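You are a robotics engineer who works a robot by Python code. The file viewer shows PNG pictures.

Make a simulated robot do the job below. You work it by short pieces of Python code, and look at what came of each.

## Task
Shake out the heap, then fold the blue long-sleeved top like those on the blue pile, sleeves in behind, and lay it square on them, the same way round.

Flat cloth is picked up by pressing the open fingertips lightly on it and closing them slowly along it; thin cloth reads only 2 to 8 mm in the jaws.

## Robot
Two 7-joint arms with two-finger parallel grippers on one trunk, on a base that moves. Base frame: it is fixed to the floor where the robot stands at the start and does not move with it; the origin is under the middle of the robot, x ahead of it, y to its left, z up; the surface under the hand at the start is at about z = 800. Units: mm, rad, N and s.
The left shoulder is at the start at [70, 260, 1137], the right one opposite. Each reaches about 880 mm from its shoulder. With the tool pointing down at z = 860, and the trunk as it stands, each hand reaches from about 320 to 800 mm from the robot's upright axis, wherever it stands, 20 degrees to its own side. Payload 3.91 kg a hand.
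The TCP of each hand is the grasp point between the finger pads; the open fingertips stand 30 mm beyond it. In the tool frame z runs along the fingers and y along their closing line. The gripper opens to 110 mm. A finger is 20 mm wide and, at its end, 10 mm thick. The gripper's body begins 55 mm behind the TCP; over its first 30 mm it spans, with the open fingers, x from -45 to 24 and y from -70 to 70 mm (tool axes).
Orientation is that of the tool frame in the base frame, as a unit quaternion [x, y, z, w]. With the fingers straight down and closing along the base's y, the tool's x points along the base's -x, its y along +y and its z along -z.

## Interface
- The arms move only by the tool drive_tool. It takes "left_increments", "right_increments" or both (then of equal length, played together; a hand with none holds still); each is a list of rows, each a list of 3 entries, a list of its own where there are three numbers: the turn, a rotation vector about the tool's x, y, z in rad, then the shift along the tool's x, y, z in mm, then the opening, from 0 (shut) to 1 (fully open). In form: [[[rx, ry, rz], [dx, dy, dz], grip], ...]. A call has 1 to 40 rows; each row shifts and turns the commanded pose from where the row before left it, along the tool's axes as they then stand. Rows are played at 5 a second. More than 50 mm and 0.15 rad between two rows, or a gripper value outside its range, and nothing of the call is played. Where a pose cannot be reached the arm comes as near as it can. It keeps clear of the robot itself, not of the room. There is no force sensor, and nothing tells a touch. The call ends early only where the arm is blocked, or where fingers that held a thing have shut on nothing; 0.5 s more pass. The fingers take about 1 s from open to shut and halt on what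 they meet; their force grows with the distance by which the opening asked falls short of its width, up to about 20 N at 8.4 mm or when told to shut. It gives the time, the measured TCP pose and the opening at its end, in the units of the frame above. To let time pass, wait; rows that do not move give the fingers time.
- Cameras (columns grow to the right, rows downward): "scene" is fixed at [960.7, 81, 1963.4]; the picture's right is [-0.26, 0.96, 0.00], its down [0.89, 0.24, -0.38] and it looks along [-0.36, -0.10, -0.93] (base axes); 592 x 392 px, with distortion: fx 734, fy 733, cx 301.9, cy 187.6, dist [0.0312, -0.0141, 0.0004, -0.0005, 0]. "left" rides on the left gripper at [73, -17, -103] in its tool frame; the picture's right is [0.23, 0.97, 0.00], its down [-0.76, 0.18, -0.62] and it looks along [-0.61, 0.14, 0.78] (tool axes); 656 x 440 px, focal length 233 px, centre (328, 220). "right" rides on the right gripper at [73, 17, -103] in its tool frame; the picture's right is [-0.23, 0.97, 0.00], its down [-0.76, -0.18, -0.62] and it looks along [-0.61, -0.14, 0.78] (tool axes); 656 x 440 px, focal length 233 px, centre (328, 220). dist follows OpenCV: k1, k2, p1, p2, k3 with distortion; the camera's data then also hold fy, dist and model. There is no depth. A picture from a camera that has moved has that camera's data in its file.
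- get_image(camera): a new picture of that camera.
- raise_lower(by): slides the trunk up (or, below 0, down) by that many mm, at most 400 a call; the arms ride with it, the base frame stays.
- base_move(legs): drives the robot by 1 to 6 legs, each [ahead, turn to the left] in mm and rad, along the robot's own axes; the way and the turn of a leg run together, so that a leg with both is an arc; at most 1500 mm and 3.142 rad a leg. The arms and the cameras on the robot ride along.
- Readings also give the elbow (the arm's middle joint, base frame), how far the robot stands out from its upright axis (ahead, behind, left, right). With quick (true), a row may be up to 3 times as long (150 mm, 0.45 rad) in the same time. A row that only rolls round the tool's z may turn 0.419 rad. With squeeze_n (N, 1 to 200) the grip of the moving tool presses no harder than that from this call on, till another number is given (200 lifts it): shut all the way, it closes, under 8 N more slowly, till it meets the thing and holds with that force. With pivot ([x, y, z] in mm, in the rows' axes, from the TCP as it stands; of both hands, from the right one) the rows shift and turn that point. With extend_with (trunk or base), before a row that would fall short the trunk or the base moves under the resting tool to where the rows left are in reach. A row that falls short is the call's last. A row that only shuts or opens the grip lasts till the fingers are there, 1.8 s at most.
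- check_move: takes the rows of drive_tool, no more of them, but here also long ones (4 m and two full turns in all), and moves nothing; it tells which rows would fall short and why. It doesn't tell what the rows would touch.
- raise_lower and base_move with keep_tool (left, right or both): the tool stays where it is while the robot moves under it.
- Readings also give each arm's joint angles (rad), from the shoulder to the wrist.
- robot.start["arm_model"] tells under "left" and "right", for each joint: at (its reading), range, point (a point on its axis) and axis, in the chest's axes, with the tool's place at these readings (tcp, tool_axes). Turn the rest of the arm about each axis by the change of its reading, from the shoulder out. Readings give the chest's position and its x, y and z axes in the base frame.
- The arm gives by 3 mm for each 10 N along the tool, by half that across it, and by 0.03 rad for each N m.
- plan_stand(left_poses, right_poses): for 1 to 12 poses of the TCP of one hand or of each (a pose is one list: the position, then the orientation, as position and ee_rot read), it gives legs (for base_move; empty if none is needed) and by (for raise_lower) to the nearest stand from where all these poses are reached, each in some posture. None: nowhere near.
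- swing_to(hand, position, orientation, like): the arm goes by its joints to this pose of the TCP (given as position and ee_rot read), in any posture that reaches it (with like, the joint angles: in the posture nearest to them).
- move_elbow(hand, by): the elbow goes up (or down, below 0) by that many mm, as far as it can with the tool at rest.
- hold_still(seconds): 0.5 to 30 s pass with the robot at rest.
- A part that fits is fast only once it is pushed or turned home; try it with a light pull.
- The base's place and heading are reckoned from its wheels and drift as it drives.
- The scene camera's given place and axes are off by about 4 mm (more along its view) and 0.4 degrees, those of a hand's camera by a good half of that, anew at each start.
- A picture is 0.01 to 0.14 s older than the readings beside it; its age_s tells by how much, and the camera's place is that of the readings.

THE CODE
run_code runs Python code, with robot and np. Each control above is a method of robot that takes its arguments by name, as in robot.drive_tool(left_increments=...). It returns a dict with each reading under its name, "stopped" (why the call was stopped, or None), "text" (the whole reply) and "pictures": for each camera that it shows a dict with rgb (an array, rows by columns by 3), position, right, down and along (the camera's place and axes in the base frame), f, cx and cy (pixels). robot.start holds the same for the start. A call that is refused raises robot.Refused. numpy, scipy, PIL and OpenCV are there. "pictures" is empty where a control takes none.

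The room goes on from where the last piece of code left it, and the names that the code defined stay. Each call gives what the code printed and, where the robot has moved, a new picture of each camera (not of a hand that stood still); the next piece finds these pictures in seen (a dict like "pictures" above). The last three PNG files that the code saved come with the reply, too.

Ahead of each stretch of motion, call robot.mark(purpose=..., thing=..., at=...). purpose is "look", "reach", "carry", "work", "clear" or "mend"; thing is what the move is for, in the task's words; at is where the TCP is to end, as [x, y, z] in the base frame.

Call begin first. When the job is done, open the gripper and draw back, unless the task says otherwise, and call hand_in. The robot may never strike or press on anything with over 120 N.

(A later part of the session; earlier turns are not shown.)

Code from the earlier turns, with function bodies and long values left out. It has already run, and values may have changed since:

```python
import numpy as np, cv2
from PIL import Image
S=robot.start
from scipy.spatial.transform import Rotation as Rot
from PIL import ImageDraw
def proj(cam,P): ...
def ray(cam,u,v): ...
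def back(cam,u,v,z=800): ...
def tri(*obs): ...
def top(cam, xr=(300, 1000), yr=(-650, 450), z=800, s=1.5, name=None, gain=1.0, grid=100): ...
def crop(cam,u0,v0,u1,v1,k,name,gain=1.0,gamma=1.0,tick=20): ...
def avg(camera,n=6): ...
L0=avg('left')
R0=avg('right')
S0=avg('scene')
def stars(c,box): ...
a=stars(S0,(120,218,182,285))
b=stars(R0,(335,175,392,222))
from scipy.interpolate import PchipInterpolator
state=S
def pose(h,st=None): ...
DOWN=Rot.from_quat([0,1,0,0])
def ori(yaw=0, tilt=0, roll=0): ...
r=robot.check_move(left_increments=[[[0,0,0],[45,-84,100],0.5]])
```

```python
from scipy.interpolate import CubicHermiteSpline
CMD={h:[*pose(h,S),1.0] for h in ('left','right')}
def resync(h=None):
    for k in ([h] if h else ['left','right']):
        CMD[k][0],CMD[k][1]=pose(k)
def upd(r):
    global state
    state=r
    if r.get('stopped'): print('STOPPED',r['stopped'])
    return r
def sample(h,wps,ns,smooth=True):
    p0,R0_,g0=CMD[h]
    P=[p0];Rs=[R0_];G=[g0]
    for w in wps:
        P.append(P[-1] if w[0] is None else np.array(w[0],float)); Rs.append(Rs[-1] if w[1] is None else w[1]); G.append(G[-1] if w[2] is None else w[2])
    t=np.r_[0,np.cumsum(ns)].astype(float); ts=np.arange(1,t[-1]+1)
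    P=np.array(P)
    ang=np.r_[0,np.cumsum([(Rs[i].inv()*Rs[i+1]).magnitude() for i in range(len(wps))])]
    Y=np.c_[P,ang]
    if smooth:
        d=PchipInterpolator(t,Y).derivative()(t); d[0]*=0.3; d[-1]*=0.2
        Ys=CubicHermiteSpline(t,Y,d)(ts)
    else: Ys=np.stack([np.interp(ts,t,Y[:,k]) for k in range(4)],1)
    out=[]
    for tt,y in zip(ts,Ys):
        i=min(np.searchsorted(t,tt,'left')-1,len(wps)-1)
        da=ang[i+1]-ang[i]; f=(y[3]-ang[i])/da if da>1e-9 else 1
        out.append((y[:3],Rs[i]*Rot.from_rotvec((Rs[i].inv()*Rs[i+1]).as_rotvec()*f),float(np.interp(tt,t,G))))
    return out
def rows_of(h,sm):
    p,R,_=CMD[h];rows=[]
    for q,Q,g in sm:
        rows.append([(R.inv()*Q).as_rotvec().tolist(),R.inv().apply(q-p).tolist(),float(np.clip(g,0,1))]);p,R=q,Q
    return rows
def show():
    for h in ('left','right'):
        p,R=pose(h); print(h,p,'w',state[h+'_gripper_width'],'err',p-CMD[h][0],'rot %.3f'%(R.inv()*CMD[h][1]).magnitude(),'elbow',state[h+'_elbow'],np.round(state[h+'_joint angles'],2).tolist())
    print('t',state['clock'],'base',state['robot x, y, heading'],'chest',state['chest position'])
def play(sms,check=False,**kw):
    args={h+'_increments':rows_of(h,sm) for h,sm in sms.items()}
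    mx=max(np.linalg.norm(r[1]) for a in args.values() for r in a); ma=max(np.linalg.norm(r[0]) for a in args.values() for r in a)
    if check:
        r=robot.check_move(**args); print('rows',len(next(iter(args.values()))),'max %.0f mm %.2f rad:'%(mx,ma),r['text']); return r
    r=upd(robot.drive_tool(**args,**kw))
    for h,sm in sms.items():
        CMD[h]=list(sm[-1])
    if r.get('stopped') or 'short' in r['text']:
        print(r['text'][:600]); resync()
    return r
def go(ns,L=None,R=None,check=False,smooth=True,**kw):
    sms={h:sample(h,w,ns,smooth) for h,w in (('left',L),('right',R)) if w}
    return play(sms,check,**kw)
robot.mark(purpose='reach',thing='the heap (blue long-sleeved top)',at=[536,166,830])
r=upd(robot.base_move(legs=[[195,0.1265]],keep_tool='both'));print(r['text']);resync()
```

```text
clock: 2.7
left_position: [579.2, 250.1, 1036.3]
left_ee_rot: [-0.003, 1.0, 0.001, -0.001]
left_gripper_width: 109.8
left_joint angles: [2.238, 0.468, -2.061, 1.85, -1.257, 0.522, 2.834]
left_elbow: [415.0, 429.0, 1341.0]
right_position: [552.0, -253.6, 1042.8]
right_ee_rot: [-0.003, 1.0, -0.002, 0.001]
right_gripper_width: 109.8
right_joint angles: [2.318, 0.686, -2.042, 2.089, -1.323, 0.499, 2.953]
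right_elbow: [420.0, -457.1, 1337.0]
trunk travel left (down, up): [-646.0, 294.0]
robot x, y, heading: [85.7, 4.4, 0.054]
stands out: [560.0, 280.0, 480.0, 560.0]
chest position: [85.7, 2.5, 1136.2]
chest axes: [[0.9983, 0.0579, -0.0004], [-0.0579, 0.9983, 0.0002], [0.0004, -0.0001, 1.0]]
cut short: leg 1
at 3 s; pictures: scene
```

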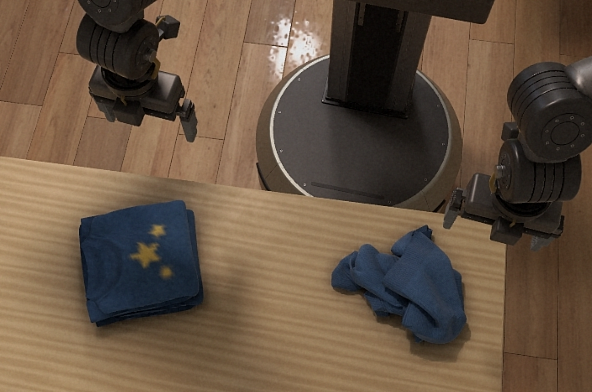

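```python
robot.mark(purpose='reach',thing='hem corner of the blue top',at=[545,170,830])
go([7],L=[([555,175,945],ori(-22,0),0.6)],check=True)
r=go([7],L=[([555,175,945],ori(-22,0),0.6)]);show()
L1=avg('left');S1=avg('scene')
crop(L1,170,0,520,280,4,'a.png',gain=1.5)
```

```text
rows 7 max 24 mm 0.08 rad: every row is in reach
left [554.3 175.2 945. ] w 66.1 err [-0.7  0.2  0. ] rot 0.004 elbow [465.0, 381.0, 1297.0] [2.06, 0.33, -2.04, 1.97, -1.12, 0.31, 2.73]
right [ 551.9 -253.3 1043. ] w 109.8 err [-0.1  0.3  0.2] rot 0.002 elbow [420.0, -457.1, 1337.0] [2.32, 0.68, -2.04, 2.09, -1.32, 0.5, 2.95]
t 4.5 base [85.7, 4.4, 0.054] chest [85.6, 2.8, 1136.0]
at 4 s; pictures: scene, left, a.png
```

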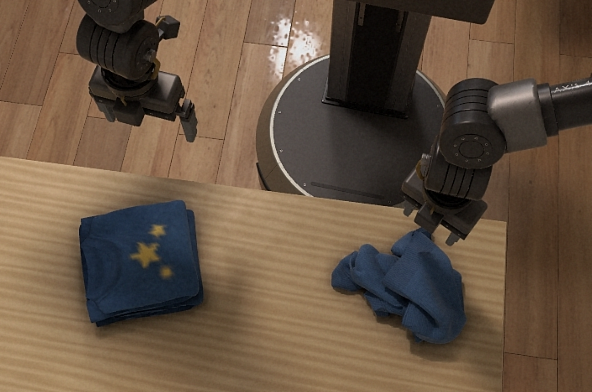

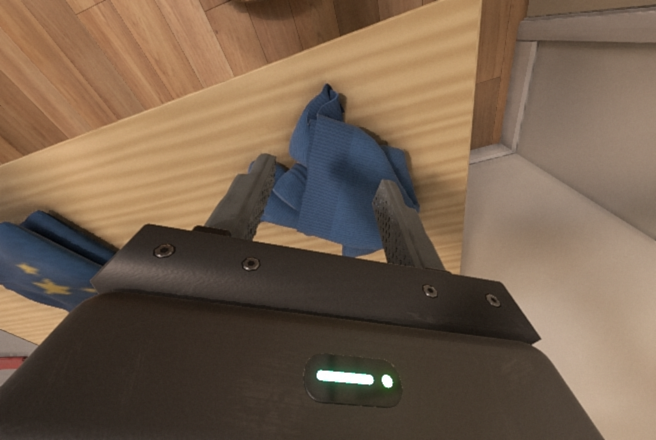

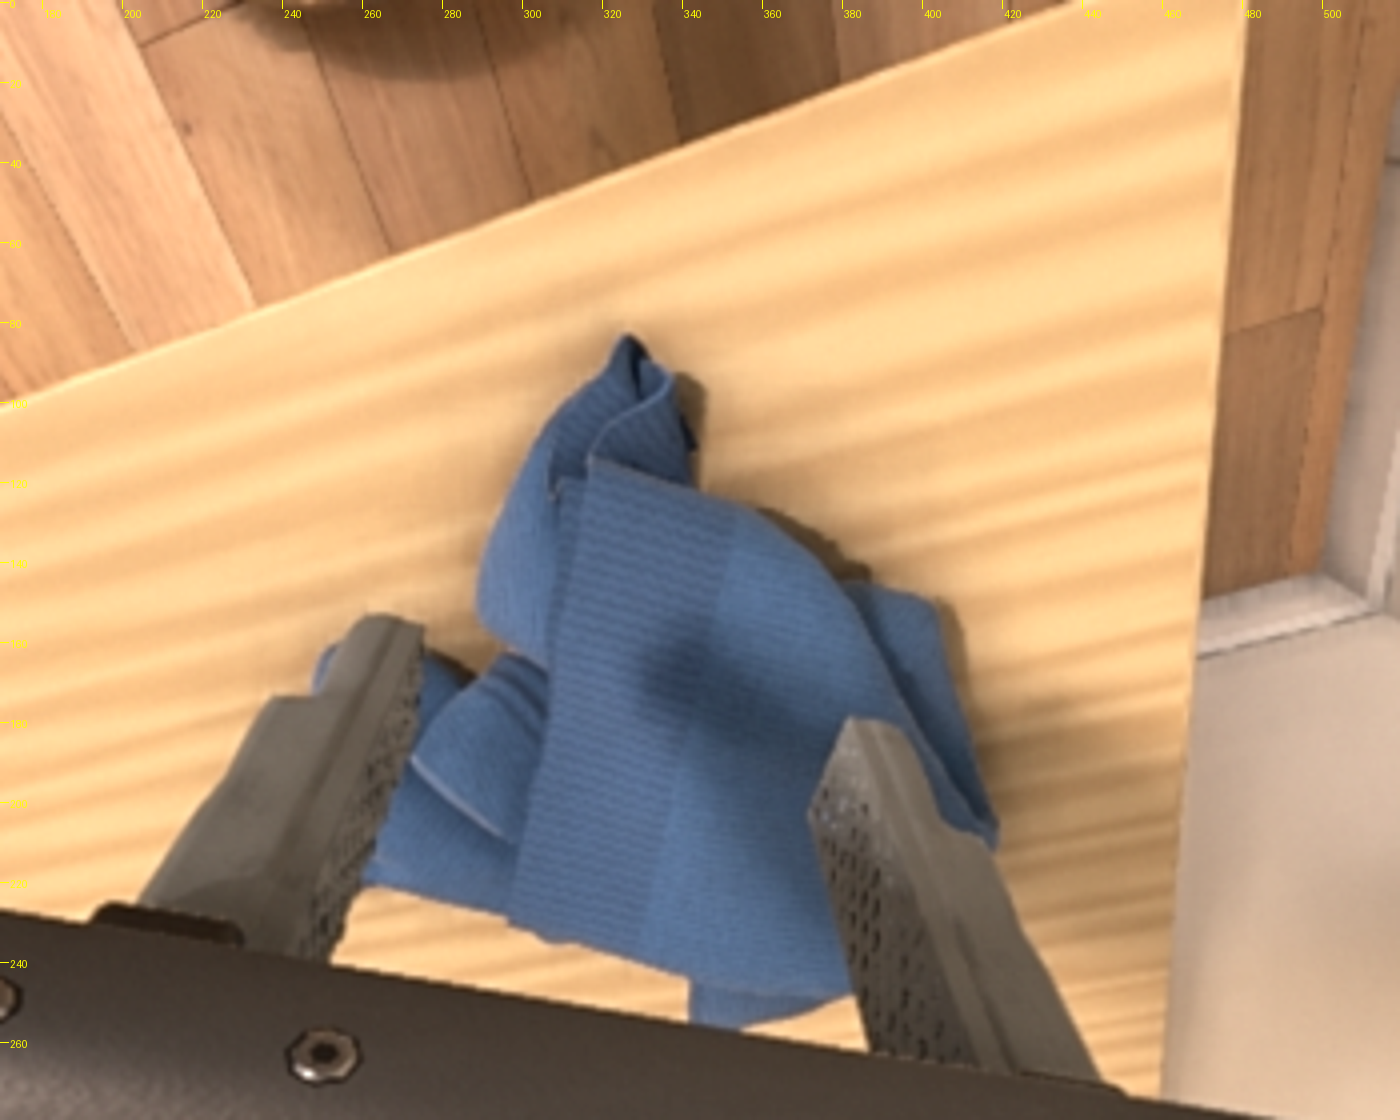

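```python
def enh(cam,u0,v0,u1,v1,k,name,lo=None,hi=None,tick=10):
    a=cam['rgb'][v0:v1,u0:u1].astype(float)
    m=a[...,2]>a[...,0]+5
    l,h=np.percentile(a[...,2][m],[0.5,99.7]) if lo is None else (lo,hi)
    c=dict(cam); b=cam['rgb'].astype(float)
    g=np.clip((b[...,2]-l)/(h-l),0,1)*255
    mm=(b[...,2]>b[...,0]+5)[...,None]
    c['rgb']=np.where(mm,np.stack([g*.8,g*.9,g],-1),b).astype(np.uint8)
    return crop(c,u0,v0,u1,v1,k,name,tick=tick)
L1=avg('left',16);S1=avg('scene',16)
enh(L1,280,75,380,175,11,'a.png')
enh(S1,355,260,470,350,11,'b.png')
enh(L0,240,20,310,100,13,'c.png')
print(tri((L0,265.3,48.8),(L1,317,114)),tri((L0,279,28),(L1,326.5,83)),tri((L0,255,53),(L1,307.5,123)),tri((L0,208.5,99),(L1,272,189.5)),tri((L0,291,74),(L1,354,126)))
print(tri((S0,382,281),(L1,296,230)))
```

```text
(array([536.9, 168.2, 815.6]), [array([ 0.4, -0.2]), array([-0.3,  0.4])]) (array([515. , 180.5, 807.8]), [array([ 0.8, -0.7]), array([-0.6,  1.2])]) (array([543.2, 157.7, 817.1]), [array([ 0.6, -0.3]), array([-0.5,  0.6])]) (array([600.4, 107.7, 831. ]), [array([-0.1,  0. ]), array([ 0.1, -0. ])]) (array([553. , 200.5, 819. ]), [array([ 1.1, -0.8]), array([-1. ,  1.5])])
(array([643.2, 124.5, 851.9]), [array([0.7, 0.5]), array([-1.2, -0.1])])
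at 4 s; pictures: a.png, b.png, c.png
```

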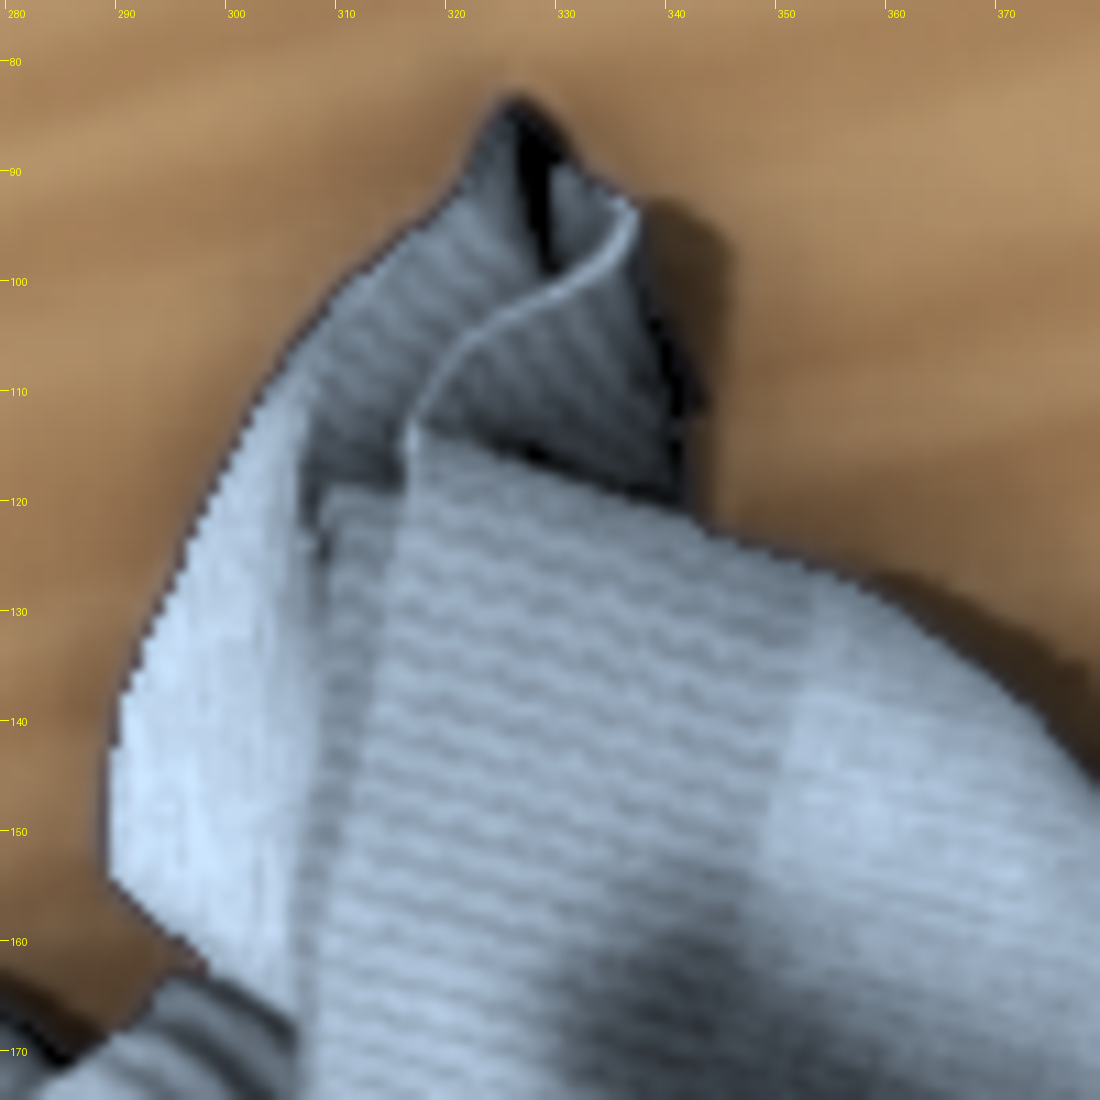

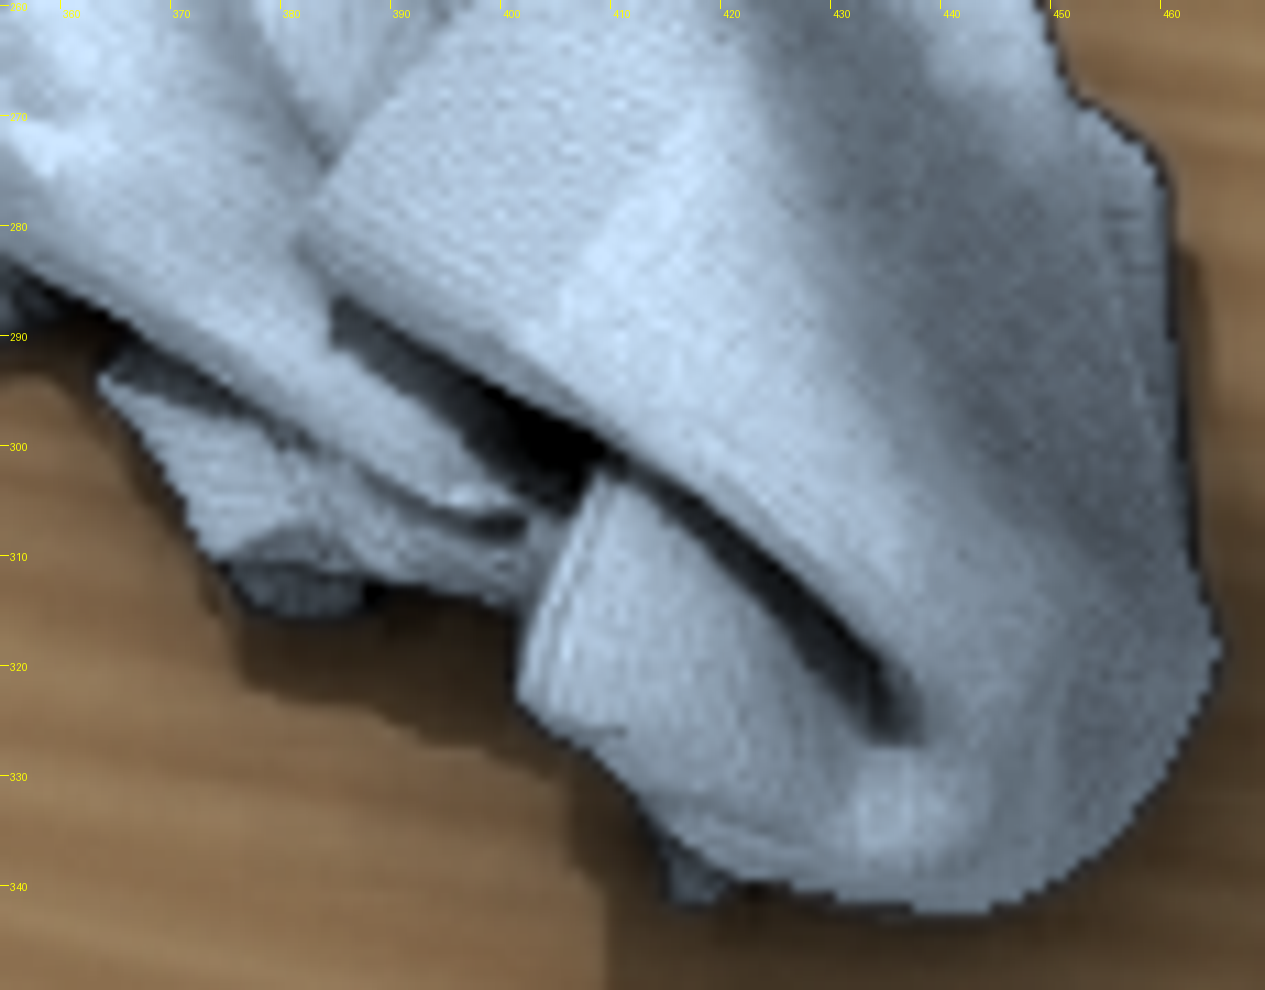

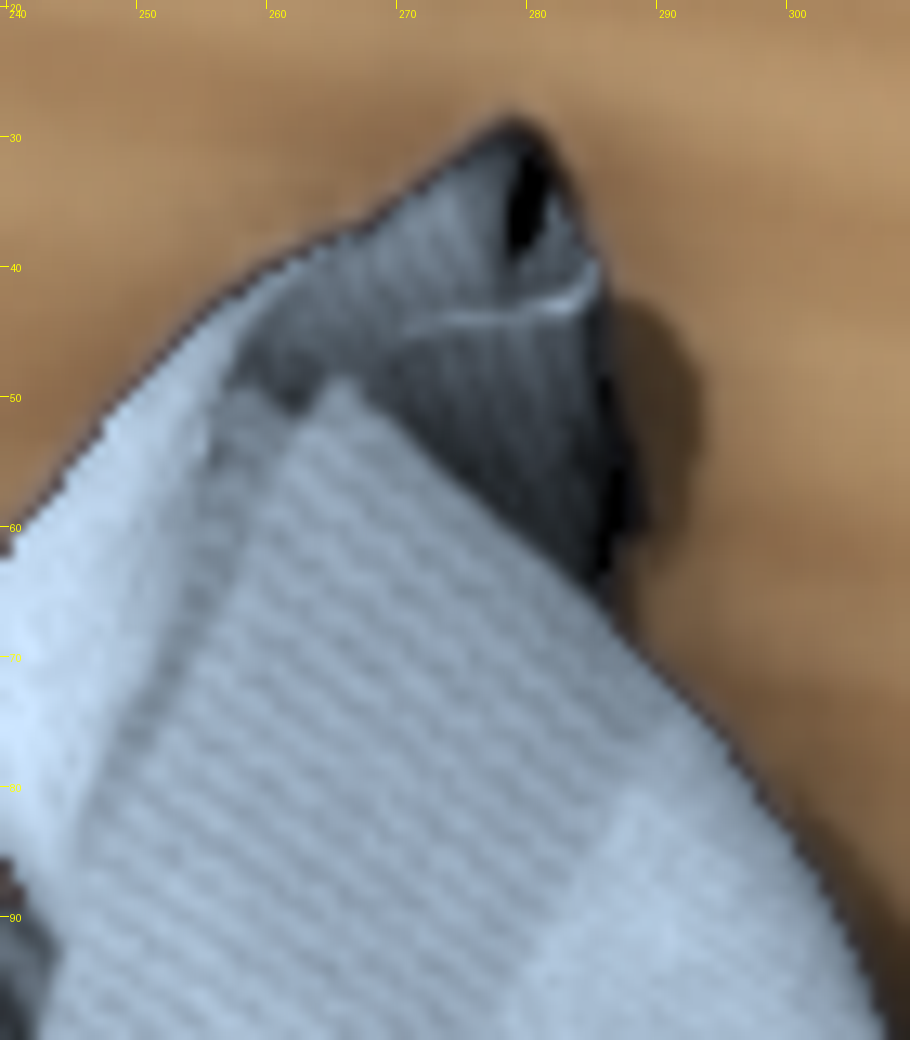

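```python
for p in [(326.5,83),(336,94),(307,110),(342,112),(317,114),(289,150)]: print(p,back(L1,*p,808))
crop(S1,470,195,530,255,12,'a.png',tick=5);crop(L0,375,0,435,50,12,'b.png',tick=5)
print(tri((S1,506,221.5),(L0,403,11)))
for c,n in ((L1,'L1'),):
    for p in [(170,101),(300,51),(430,3),(480,20),(470,150),(462,260)]:
        q=back(c,*p,800);print(p,q,'u %.1f v %.1f'%(q[0]*.992+q[1]*.126,-q[0]*.126+q[1]*.992))
for p in [(0,157),(260,189.5),(440,212.5),(505.5,250),(502,390)]:
    q=back(S1,*p,800);print(p,q,'u %.1f v %.1f'%(q[0]*.992+q[1]*.126,-q[0]*.126+q[1]*.992))
```

```text
(326.5, 83) [514.1 181.2 808. ]
(336, 94) [524.2 188.4 808. ]
(307, 110) [533.4 159.1 808. ]
(342, 112) [540.5 192.  808. ]
(317, 114) [538.4 167.9 808. ]
(289, 150) [569.1 131.8 808. ]
(array([471. , 306.3, 796.2]), [array([1.7, 0.2]), array([-2.5, -0.4])])
(170, 101) [506.4  29.  800. ] u 506.0 v -35.0
(300, 51) [487.9 162.3 800. ] u 504.4 v 99.5
(430, 3) [474.2 269.8 800. ] u 504.4 v 207.9
(480, 20) [490.9 310.9 800. ] u 526.2 v 246.6
(470, 150) [603.4 326.7 800. ] u 639.7 v 248.0
(462, 260) [789.3 353.4 800. ] u 827.5 v 251.1
(0, 157) [ 585.7 -562.9  800. ] u 510.1 v -632.2
(260, 189.5) [ 525.9 -111.7  800. ] u 507.7 v -177.0
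(440, 212.5) [486.3 193.2 800. ] u 506.8 v 130.4
(505.5, 250) [522.8 310.  800. ] u 557.7 v 241.7
(502, 390) [746.6 340.6 800. ] u 783.6 v 243.8
at 4 s; pictures: a.png, b.png
```

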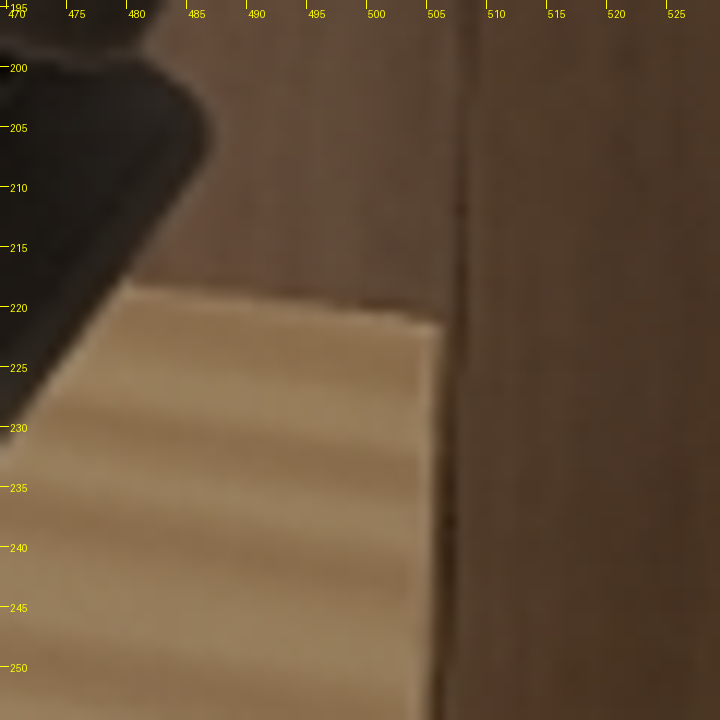

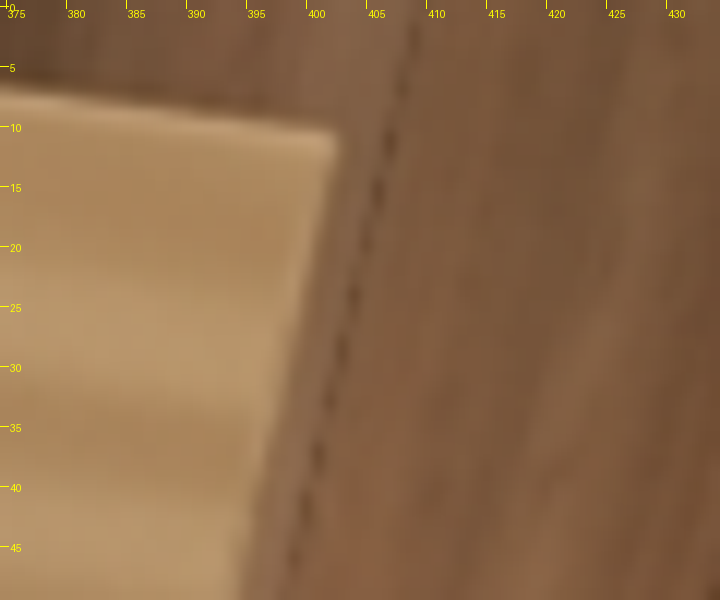

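```python
robot.mark(purpose='reach',thing='hem corner of the blue top',at=[527,177,831])
r=go([5,3],L=[([528,177,860],ori(-12,0),0.5),([527,177,831],None,0.5)]);show()
La=avg('left',3)
r=go([7,2],L=[(None,None,0.0),(None,None,0.0)]);show()
Lb=avg('left',3)
crop(La,220,90,440,260,4,'a.png',gain=1.5);crop(Lb,220,90,440,260,4,'b.png',gain=1.5)
```

```text
left [526.4 176.8 831.1] w 55.5 err [-0.6 -0.2  0.1] rot 0.004 elbow [494.0, 380.0, 1213.0] [1.83, 0.32, -2.12, 2.02, -1.05, 0.02, 2.95]
right [ 551.8 -253.6 1043. ] w 109.8 err [-0.2  0.   0.2] rot 0.002 elbow [420.0, -457.1, 1337.0] [2.32, 0.68, -2.04, 2.09, -1.32, 0.5, 2.95]
t 6.5 base [85.7, 4.4, 0.054] chest [85.4, 2.5, 1136.0]
left [526.5 177.  831.1] w 4.2 err [-0.5  0.   0.1] rot 0.004 elbow [494.0, 380.0, 1213.0] [1.82, 0.32, -2.12, 2.02, -1.05, 0.02, 2.95]
right [ 551.8 -253.5 1042.9] w 109.8 err [-0.2  0.1  0.1] rot 0.002 elbow [420.0, -457.1, 1337.0] [2.32, 0.68, -2.04, 2.09, -1.32, 0.5, 2.95]
t 9.4 base [85.7, 4.4, 0.054] chest [85.5, 2.6, 1136.0]
at 9 s; pictures: scene, left, a.png, b.png
```

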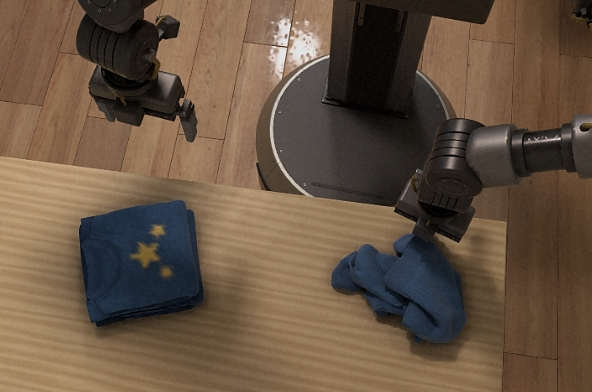

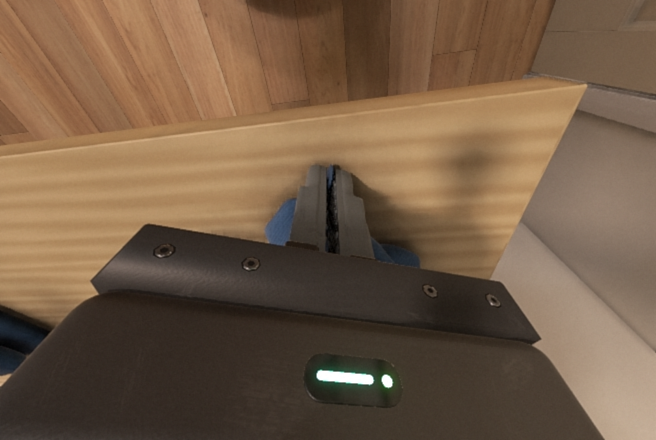

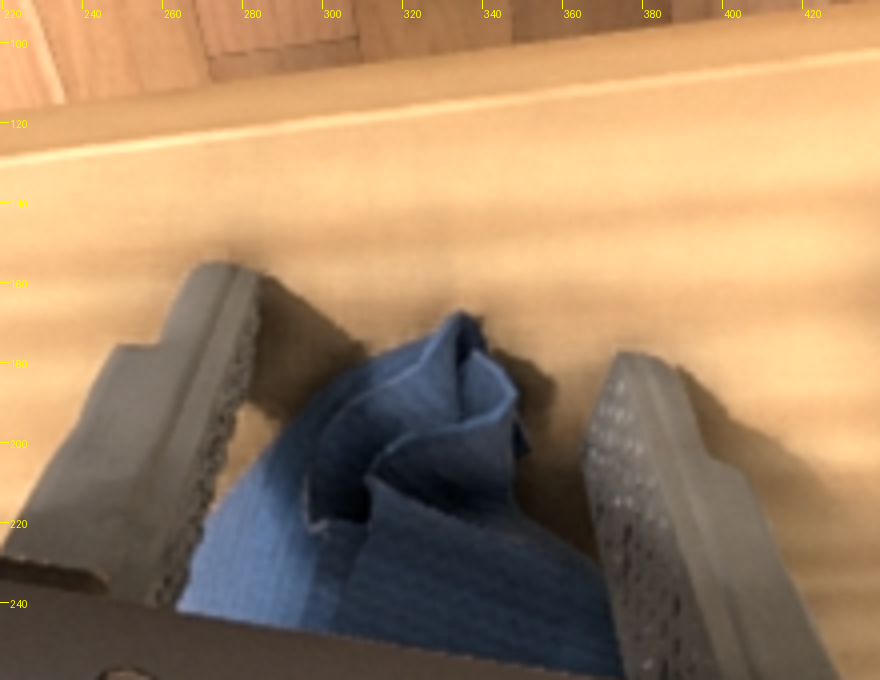

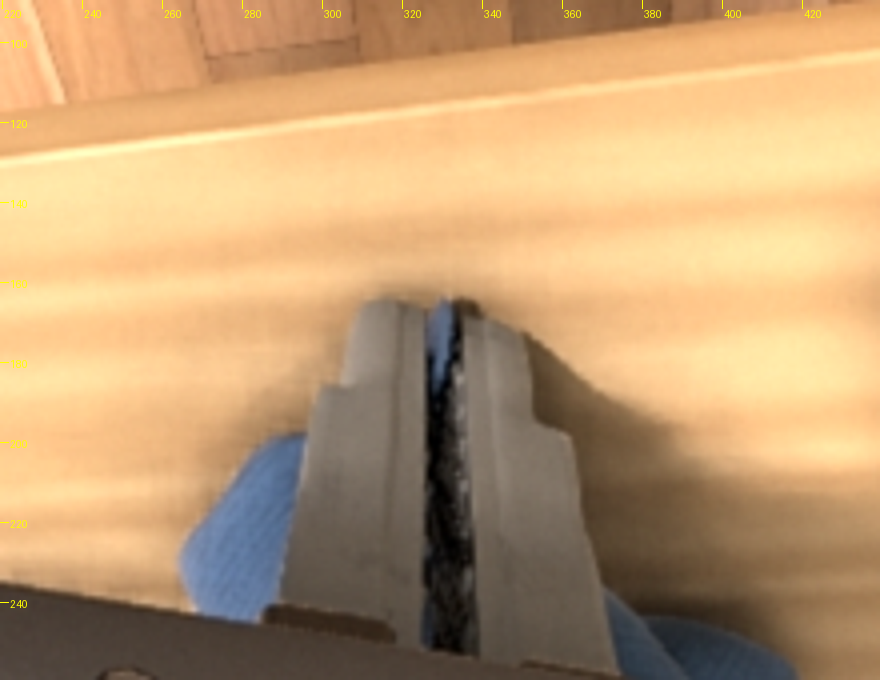

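```python
from scipy.optimize import least_squares
AM=S['arm_model']
def fk(h,q,all=False):
    m=AM[h]; R=np.eye(3); t=np.zeros(3); pts=[]
    for i in range(7):
        a=np.array(m['axis'][i]); a=a/np.linalg.norm(a); p=np.array(m['point'][i])
        pts.append(R@p+t)
        Ri=Rot.from_rotvec(a*(q[i]-m['at'][i])).as_matrix()
        t=R@(p-Ri@p)+t; R=R@Ri
    P=R@np.array(m['tcp'])+t; Q=R@np.array(m['tool_axes']).T
    return (P,Q,pts) if all else (P,Q)
def chest(st=None):
    st=st or state
    return np.array(st['chest position']),np.array(st['chest axes']).T
def ik(h,p,R,q0=None,ch=None,w=0.02):
    c,A=ch or chest(); pl=A.T@(np.array(p)-c); Rl=A.T@R.as_matrix()
    q0=np.array(state[h+'_joint angles'] if q0 is None else q0); rg=np.array(AM[h]['range'])
    def f(q):
        P,Q=fk(h,q); return np.r_[(P-pl)/100,Rot.from_matrix(Q@Rl.T).as_rotvec(),w*(q-q0)]
    s=least_squares(f,np.clip(q0,rg[:,0]+.06,rg[:,1]-.06),bounds=(rg[:,0]+.05,rg[:,1]-.05))
    e=f(s.x); return s.x,np.linalg.norm(e[:3])*100,np.linalg.norm(e[3:6])
c,A=chest();P,Q=fk('left',state['left_joint angles']);print(A@P+c,state['left_position'])
def mkch(x,y,hd,z): return np.array([x,y,z]),Rot.from_euler('z',hd).as_matrix()
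np.set_printoptions(precision=2)
for zc in (1136,1400):
  for z in (1300,1450):
    for yaw,tilt in ((-20,0),(-30,30),(-30,60),(-45,60),(-45,90)):
        q,e,er=ik('left',[660,60,z],ori(yaw,tilt),ch=mkch(195,12,.1265,zc));print(zc,z,yaw,tilt,q,round(e,1),round(er,2))
```

```text
[525.9 177.2 831.1] [526.5, 177.0, 831.1]
1136 1300 -20 0 [ 2.8  -0.25 -2.47  1.18 -0.64  1.53  2.74] 0.1 0.0
1136 1300 -30 30 [ 2.62  0.16 -1.73  1.59 -1.13  0.63  2.61] 0.0 0.0
1136 1300 -30 60 [ 2.54  0.36 -1.6   2.04 -1.   -0.05  2.88] 0.0 0.0
1136 1300 -45 60 [ 2.43  0.47 -1.57  2.01 -0.82  0.05  2.58] 0.0 0.0
1136 1300 -45 90 [ 2.14  0.58 -1.48  2.29 -0.55 -0.64  2.39] 0.0 0.0
1136 1450 -20 0 [ 2.76 -0.21 -2.52  0.68 -0.32  1.88  2.95] 7.5 0.24
1136 1450 -30 30 [ 2.92 -0.11 -2.27  1.   -0.85  1.3   2.45] 0.1 0.0
1136 1450 -30 60 [ 2.75  0.28 -1.65  1.56 -1.    0.35  2.64] 0.0 0.0
1136 1450 -45 60 [ 2.66  0.37 -1.63  1.55 -0.84  0.46  2.46] 0.0 0.0
1136 1450 -45 90 [ 2.45  0.54 -1.49  1.95 -0.59 -0.24  2.5 ] 0.0 0.0
1400 1300 -20 0 [ 2.19 -0.03 -1.87  1.66 -1.19  0.58  2.81] 0.0 0.0
1400 1300 -30 30 [ 2.17  0.16 -1.8   2.11 -1.02 -0.07  2.92] 0.0 0.0
1400 1300 -30 60 [ 2.5  -0.11 -2.5   2.39 -0.13 -0.88  2.95] 0.3 0.01
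1400 1300 -45 60 [ 1.86  0.44 -1.73  2.35 -0.71 -0.69  2.38] 0.0 0.0
1400 1300 -45 90 [ 0.98  0.57 -1.34  2.37  0.16 -0.79  0.97] 0.1 0.0
1400 1450 -20 0 [ 2.52 -0.11 -2.01  1.41 -1.2   1.02  2.58] 0.0 0.0
1400 1450 -30 30 [ 2.43  0.2  -1.69  1.9  -1.08  0.33  2.8 ] 0.0 0.0
1400 1450 -30 60 [ 2.06  0.3  -1.25  2.26 -1.4  -0.37  2.95] 1.0 0.03
1400 1450 -45 60 [ 2.24  0.47 -1.62  2.24 -0.79 -0.27  2.59] 0.0 0.0
1400 1450 -45 90 [ 1.68  0.58 -1.37  2.41 -0.43 -0.88  1.98] 0.0 0.0
at 9 s; pictures: none, as the robot has not moved
```

```python
np.set_printoptions(precision=1)
robot.mark(purpose='work',thing='shake out the heap: lift the blue top',at=[600,40,1420])
W=[([570,150,1000],ori(-25,5),0),([600,40,1420],ori(-40,35),0)]
go([6,12],L=W,check=True)
r=go([6,12],L=W);show()
```

```text
rows 18 max 46 mm 0.06 rad: every row is in reach
left [ 599.9   39.9 1420.6] w 4.2 err [-0.1 -0.1  0.6] rot 0.003 elbow [306.0, 252.0, 1477.0] [2.72, 0.01, -1.97, 0.98, -1.19, 0.99, 2.1]
right [ 551.9 -253.5 1042.9] w 109.8 err [-0.1  0.1  0.1] rot 0.002 elbow [420.0, -457.1, 1337.0] [2.32, 0.68, -2.04, 2.09, -1.32, 0.5, 2.95]
t 13.6 base [85.7, 4.4, 0.054] chest [85.6, 2.6, 1136.0]
at 14 s; pictures: scene, left
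```

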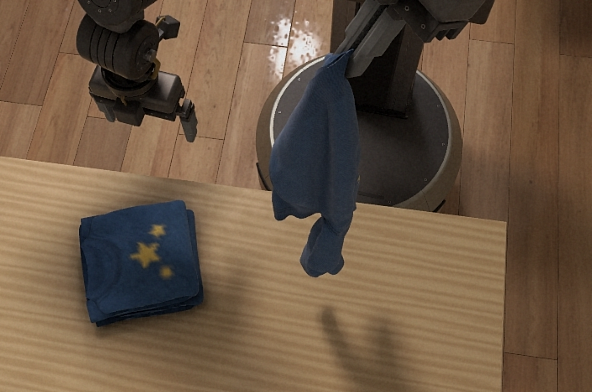

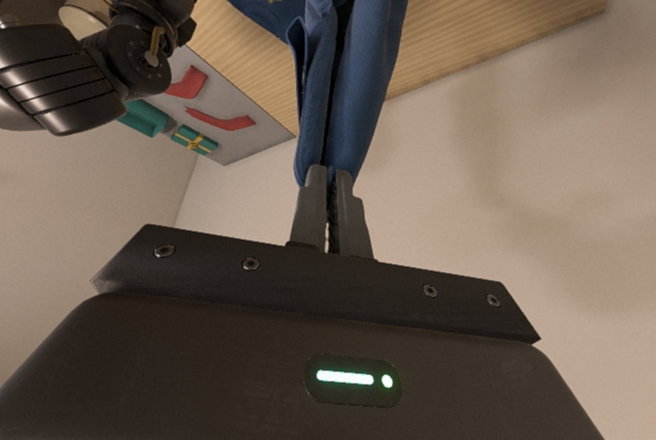

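```python
S2=avg('scene',10);L2=avg('left',10);R2=avg('right',6)
crop(S2,240,35,390,295,5,'a.png',gain=2.2);crop(L2,220,0,430,200,5,'b.png',gain=1.8);crop(R2,0,0,656,440,2,'c.png',gain=1.2,tick=50)
```

```text
at 20 s; pictures: a.png, b.png, c.png
```

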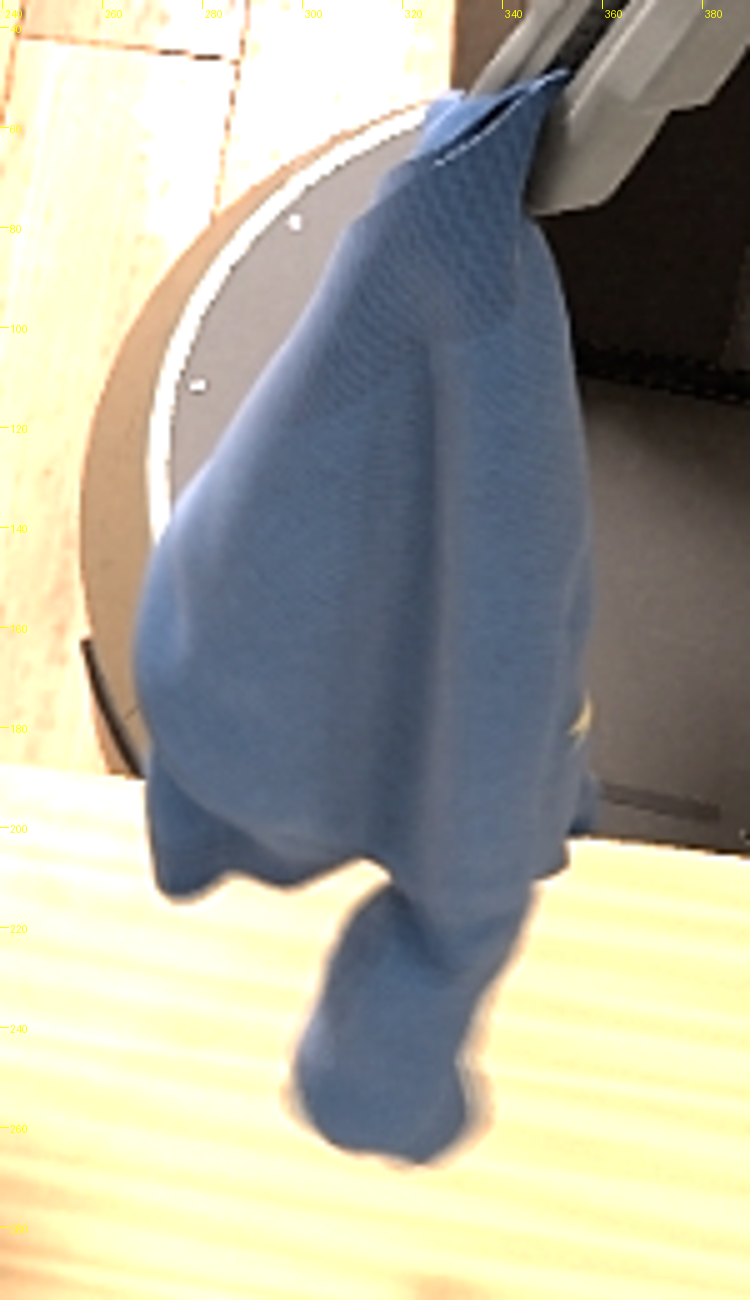

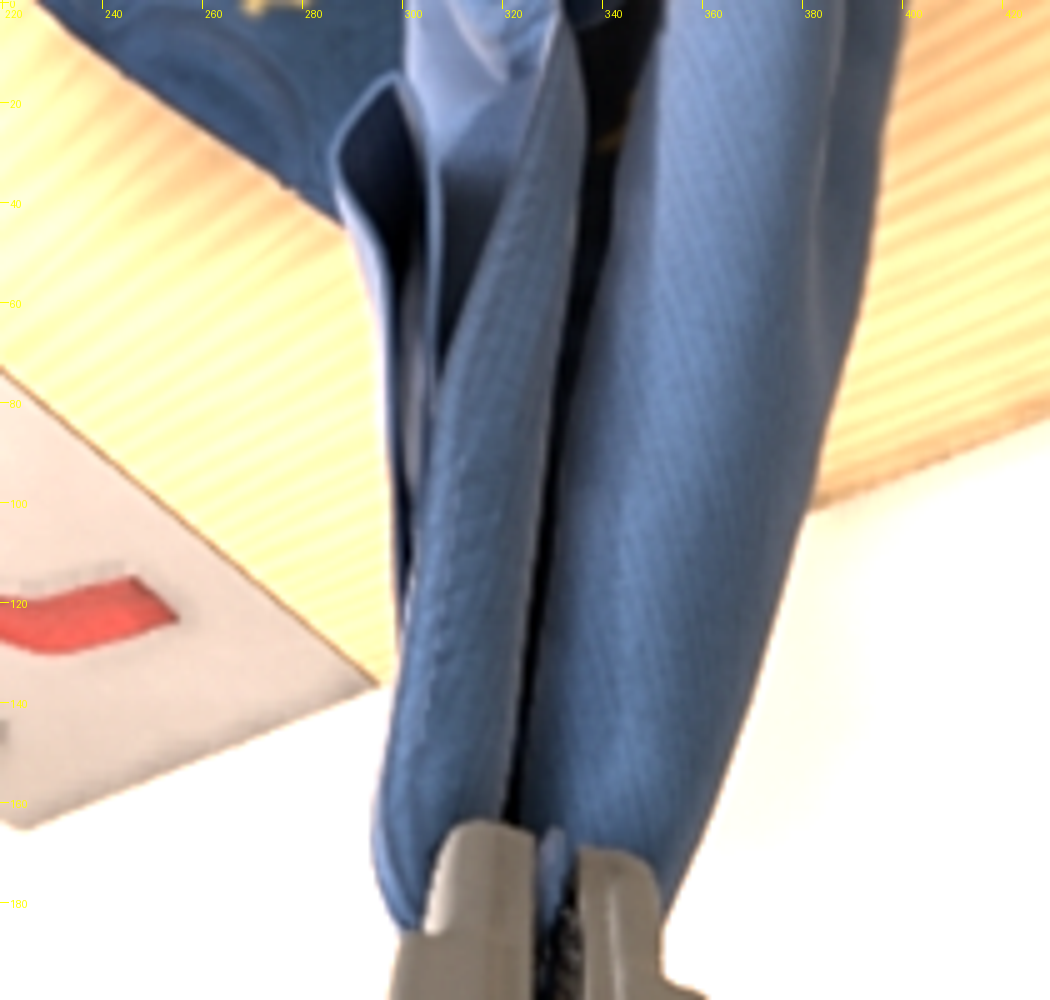

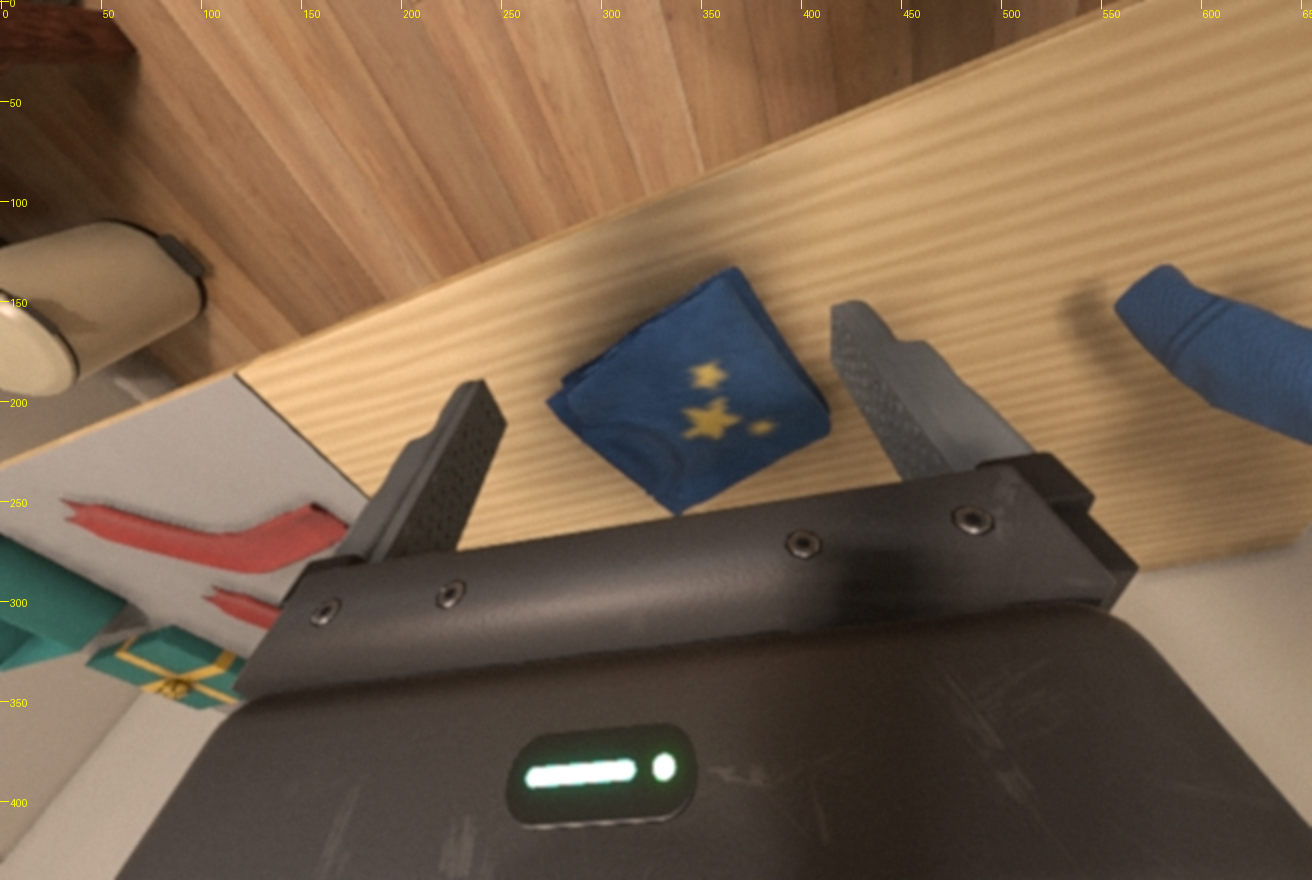

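```python
S2=robot.get_image(camera='scene')['pictures']['scene'];L2=robot.get_image(camera='left')['pictures']['left'];R2=robot.get_image(camera='right')['pictures']['right']
S2=avg('scene',6);L2=avg('left',6)
G=pose('left')[0]+pose('left')[1].apply([0,0,25]);print('grasp',G)
for p in [(298,14),(287,30),(319,15),(331,0)]:
    d=ray(L2,*p)
    for s in (200,250,300,350,400):
        q=L2['position']+d*s;print(p,s,q,'dist %.0f'%np.linalg.norm(q-G),proj(S2,q))
crop(S2,240,35,390,295,5,'a.png',gain=2.2);crop(L2,220,0,430,200,5,'b.png',gain=1.8)
print(tri((S2,315,262),(R2,570,140)))
```

```text
grasp [ 610.9   30.7 1400.1]
(298, 14) 200 [ 568.3   16.9 1297.1] dist 112 [341.4  77.6]
(298, 14) 250 [ 585.9   -4.7 1255.5] dist 151 [316.3 106.2]
(298, 14) 300 [ 603.5  -26.4 1214. ] dist 195 [293.3 132.5]
(298, 14) 350 [ 621.1  -48.  1172.5] dist 241 [272.1 156.7]
(298, 14) 400 [ 638.6  -69.6 1131. ] dist 289 [252.5 179.1]
(287, 30) 200 [ 570.3    7.7 1303.1] dist 108 [332.6  74.2]
(287, 30) 250 [ 588.4  -16.2 1263.1] dist 147 [305.6 102.4]
(287, 30) 300 [ 606.4  -40.2 1223. ] dist 191 [280.7 128.3]
(287, 30) 350 [ 624.5  -64.1 1183. ] dist 237 [257.7 152.2]
(287, 30) 400 [ 642.6  -88.  1143. ] dist 285 [236.5 174.4]
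(319, 15) 200 [ 575.5   28.1 1294.8] dist 111 [350.   86.9]
(319, 15) 250 [ 594.9    9.2 1252.8] dist 150 [326.6 117.5]
(319, 15) 300 [ 614.2   -9.6 1210.7] dist 194 [305.1 145.5]
(319, 15) 350 [ 633.6  -28.5 1168.6] dist 240 [285.2 171.3]
(319, 15) 400 [ 653.   -47.3 1126.5] dist 288 [266.9 195.3]
(331, 0) 200 [ 573.7   37.2 1290.2] dist 116 [358.7  89.7]
(331, 0) 250 [ 592.6   20.7 1247. ] dist 155 [337.1 120.6]
(331, 0) 300 [ 611.5    4.1 1203.8] dist 198 [317.3 148.9]
(331, 0) 350 [ 630.5  -12.4 1160.5] dist 244 [299.  174.9]
(331, 0) 400 [ 649.4  -29.  1117.3] dist 292 [282.2 199. ]
(array([641.9,  18.9, 868.8]), [array([ 2.3, -1.6]), array([-4.2,  2.9])])
at 20 s; pictures: a.png, b.png
```

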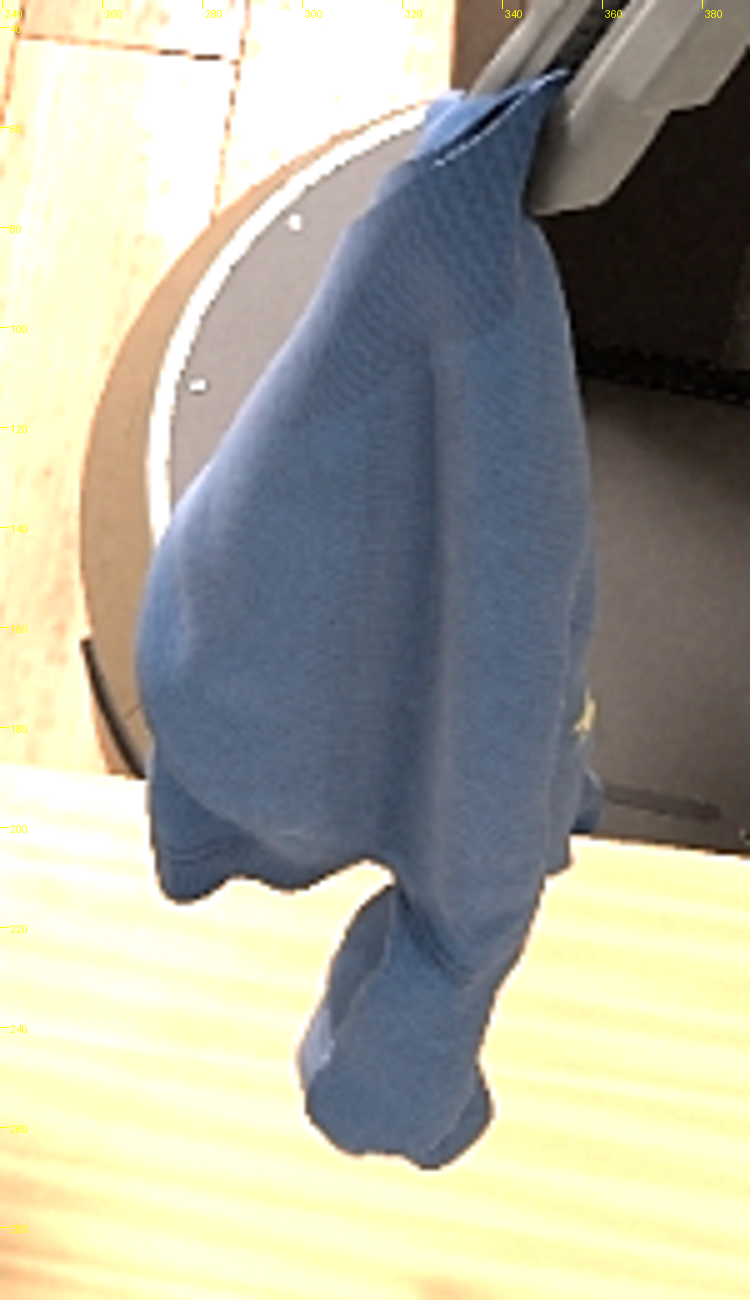

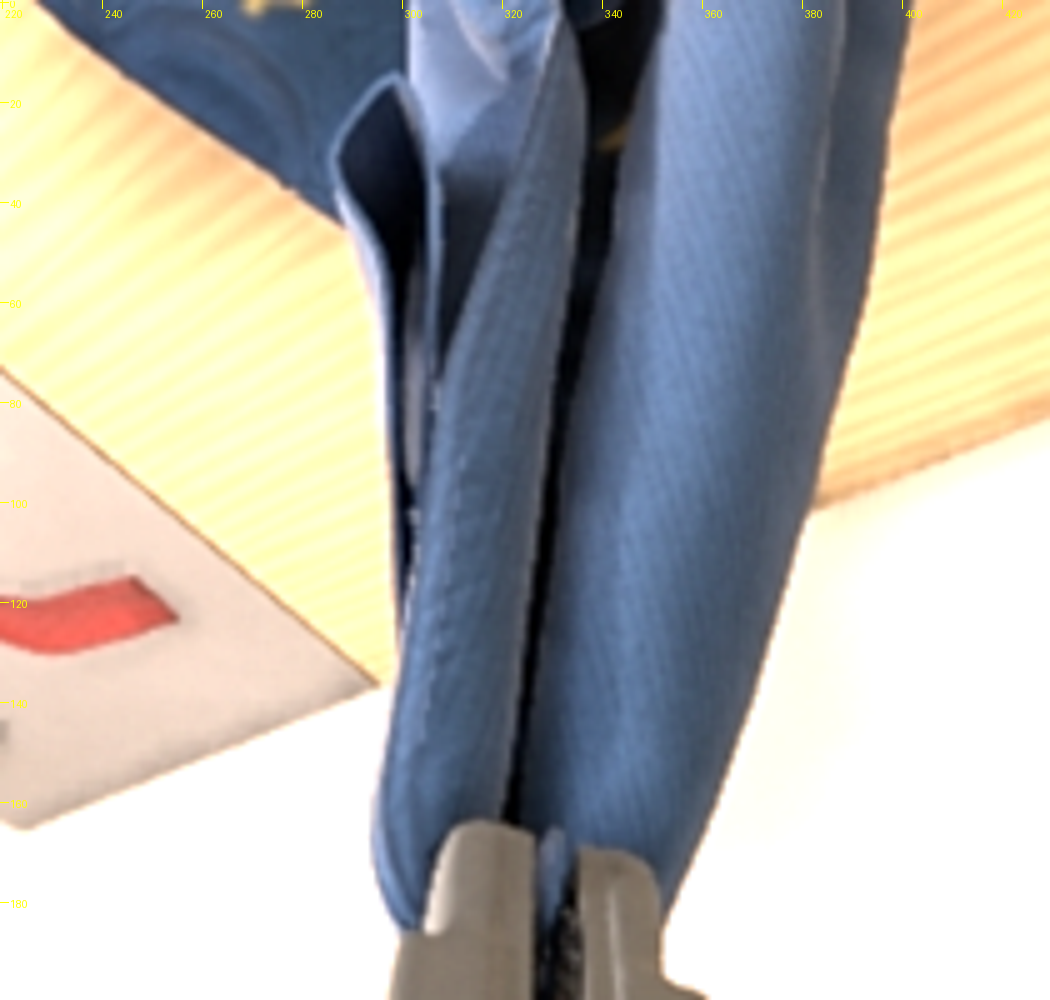

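```python
for yaw,tilt in ((45,60),(55,70),(60,90),(30,70)):
    print(yaw,tilt,ik('right',[520,-120,1190],ori(yaw,tilt)))
W=[([530,-130,1190],ori(55,65),0.6)]
go([14],R=W,check=True)
robot.mark(purpose='reach',thing='second hem corner of the blue top',at=[590,-20,1180])
r=go([14],R=W);show()
R3=avg('right',6);S3=avg('scene',6);L3=avg('left',6)
crop(R3,130,0,530,290,3,'a.png',gain=1.8)
```

```text
45 60 (array([ 2.9,  0.7, -2.5,  2.5, -0.3, -0.1,  2.6]), np.float64(4.021806396396547), np.float64(0.07497533990828181))
55 70 (array([ 2.8,  0.9, -2.4,  2.5, -0.2, -0.1,  2.2]), np.float64(4.523436574369846), np.float64(0.08433555518858386))
60 90 (array([ 2. ,  1.2, -1.9,  2.5, -0. , -0.1,  1.8]), np.float64(7.41735452558084), np.float64(0.13765038887570194))
30 70 (array([ 2.9,  0.6, -2.3,  2.5, -0.5, -0.1,  2.9]), np.float64(15.434016073930563), np.float64(0.2814653982576692))
rows 14 max 19 mm 0.14 rad: every row is in reach
left [ 599.6   39.9 1420.4] w 4.2 err [-0.4 -0.1  0.4] rot 0.003 elbow [306.0, 253.0, 1478.0] [2.72, 0.01, -1.97, 0.99, -1.19, 0.99, 2.1]
right [ 529.8 -129.8 1189.7] w 66.1 err [-0.2  0.2 -0.3] rot 0.003 elbow [348.0, -556.0, 1279.0] [2.32, 1.05, -1.69, 2.48, -0.69, -0.08, 2.35]
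t 23.5 base [85.7, 4.4, 0.054] chest [85.3, 2.6, 1136.4]
at 23 s; pictures: scene, right, a.png
```

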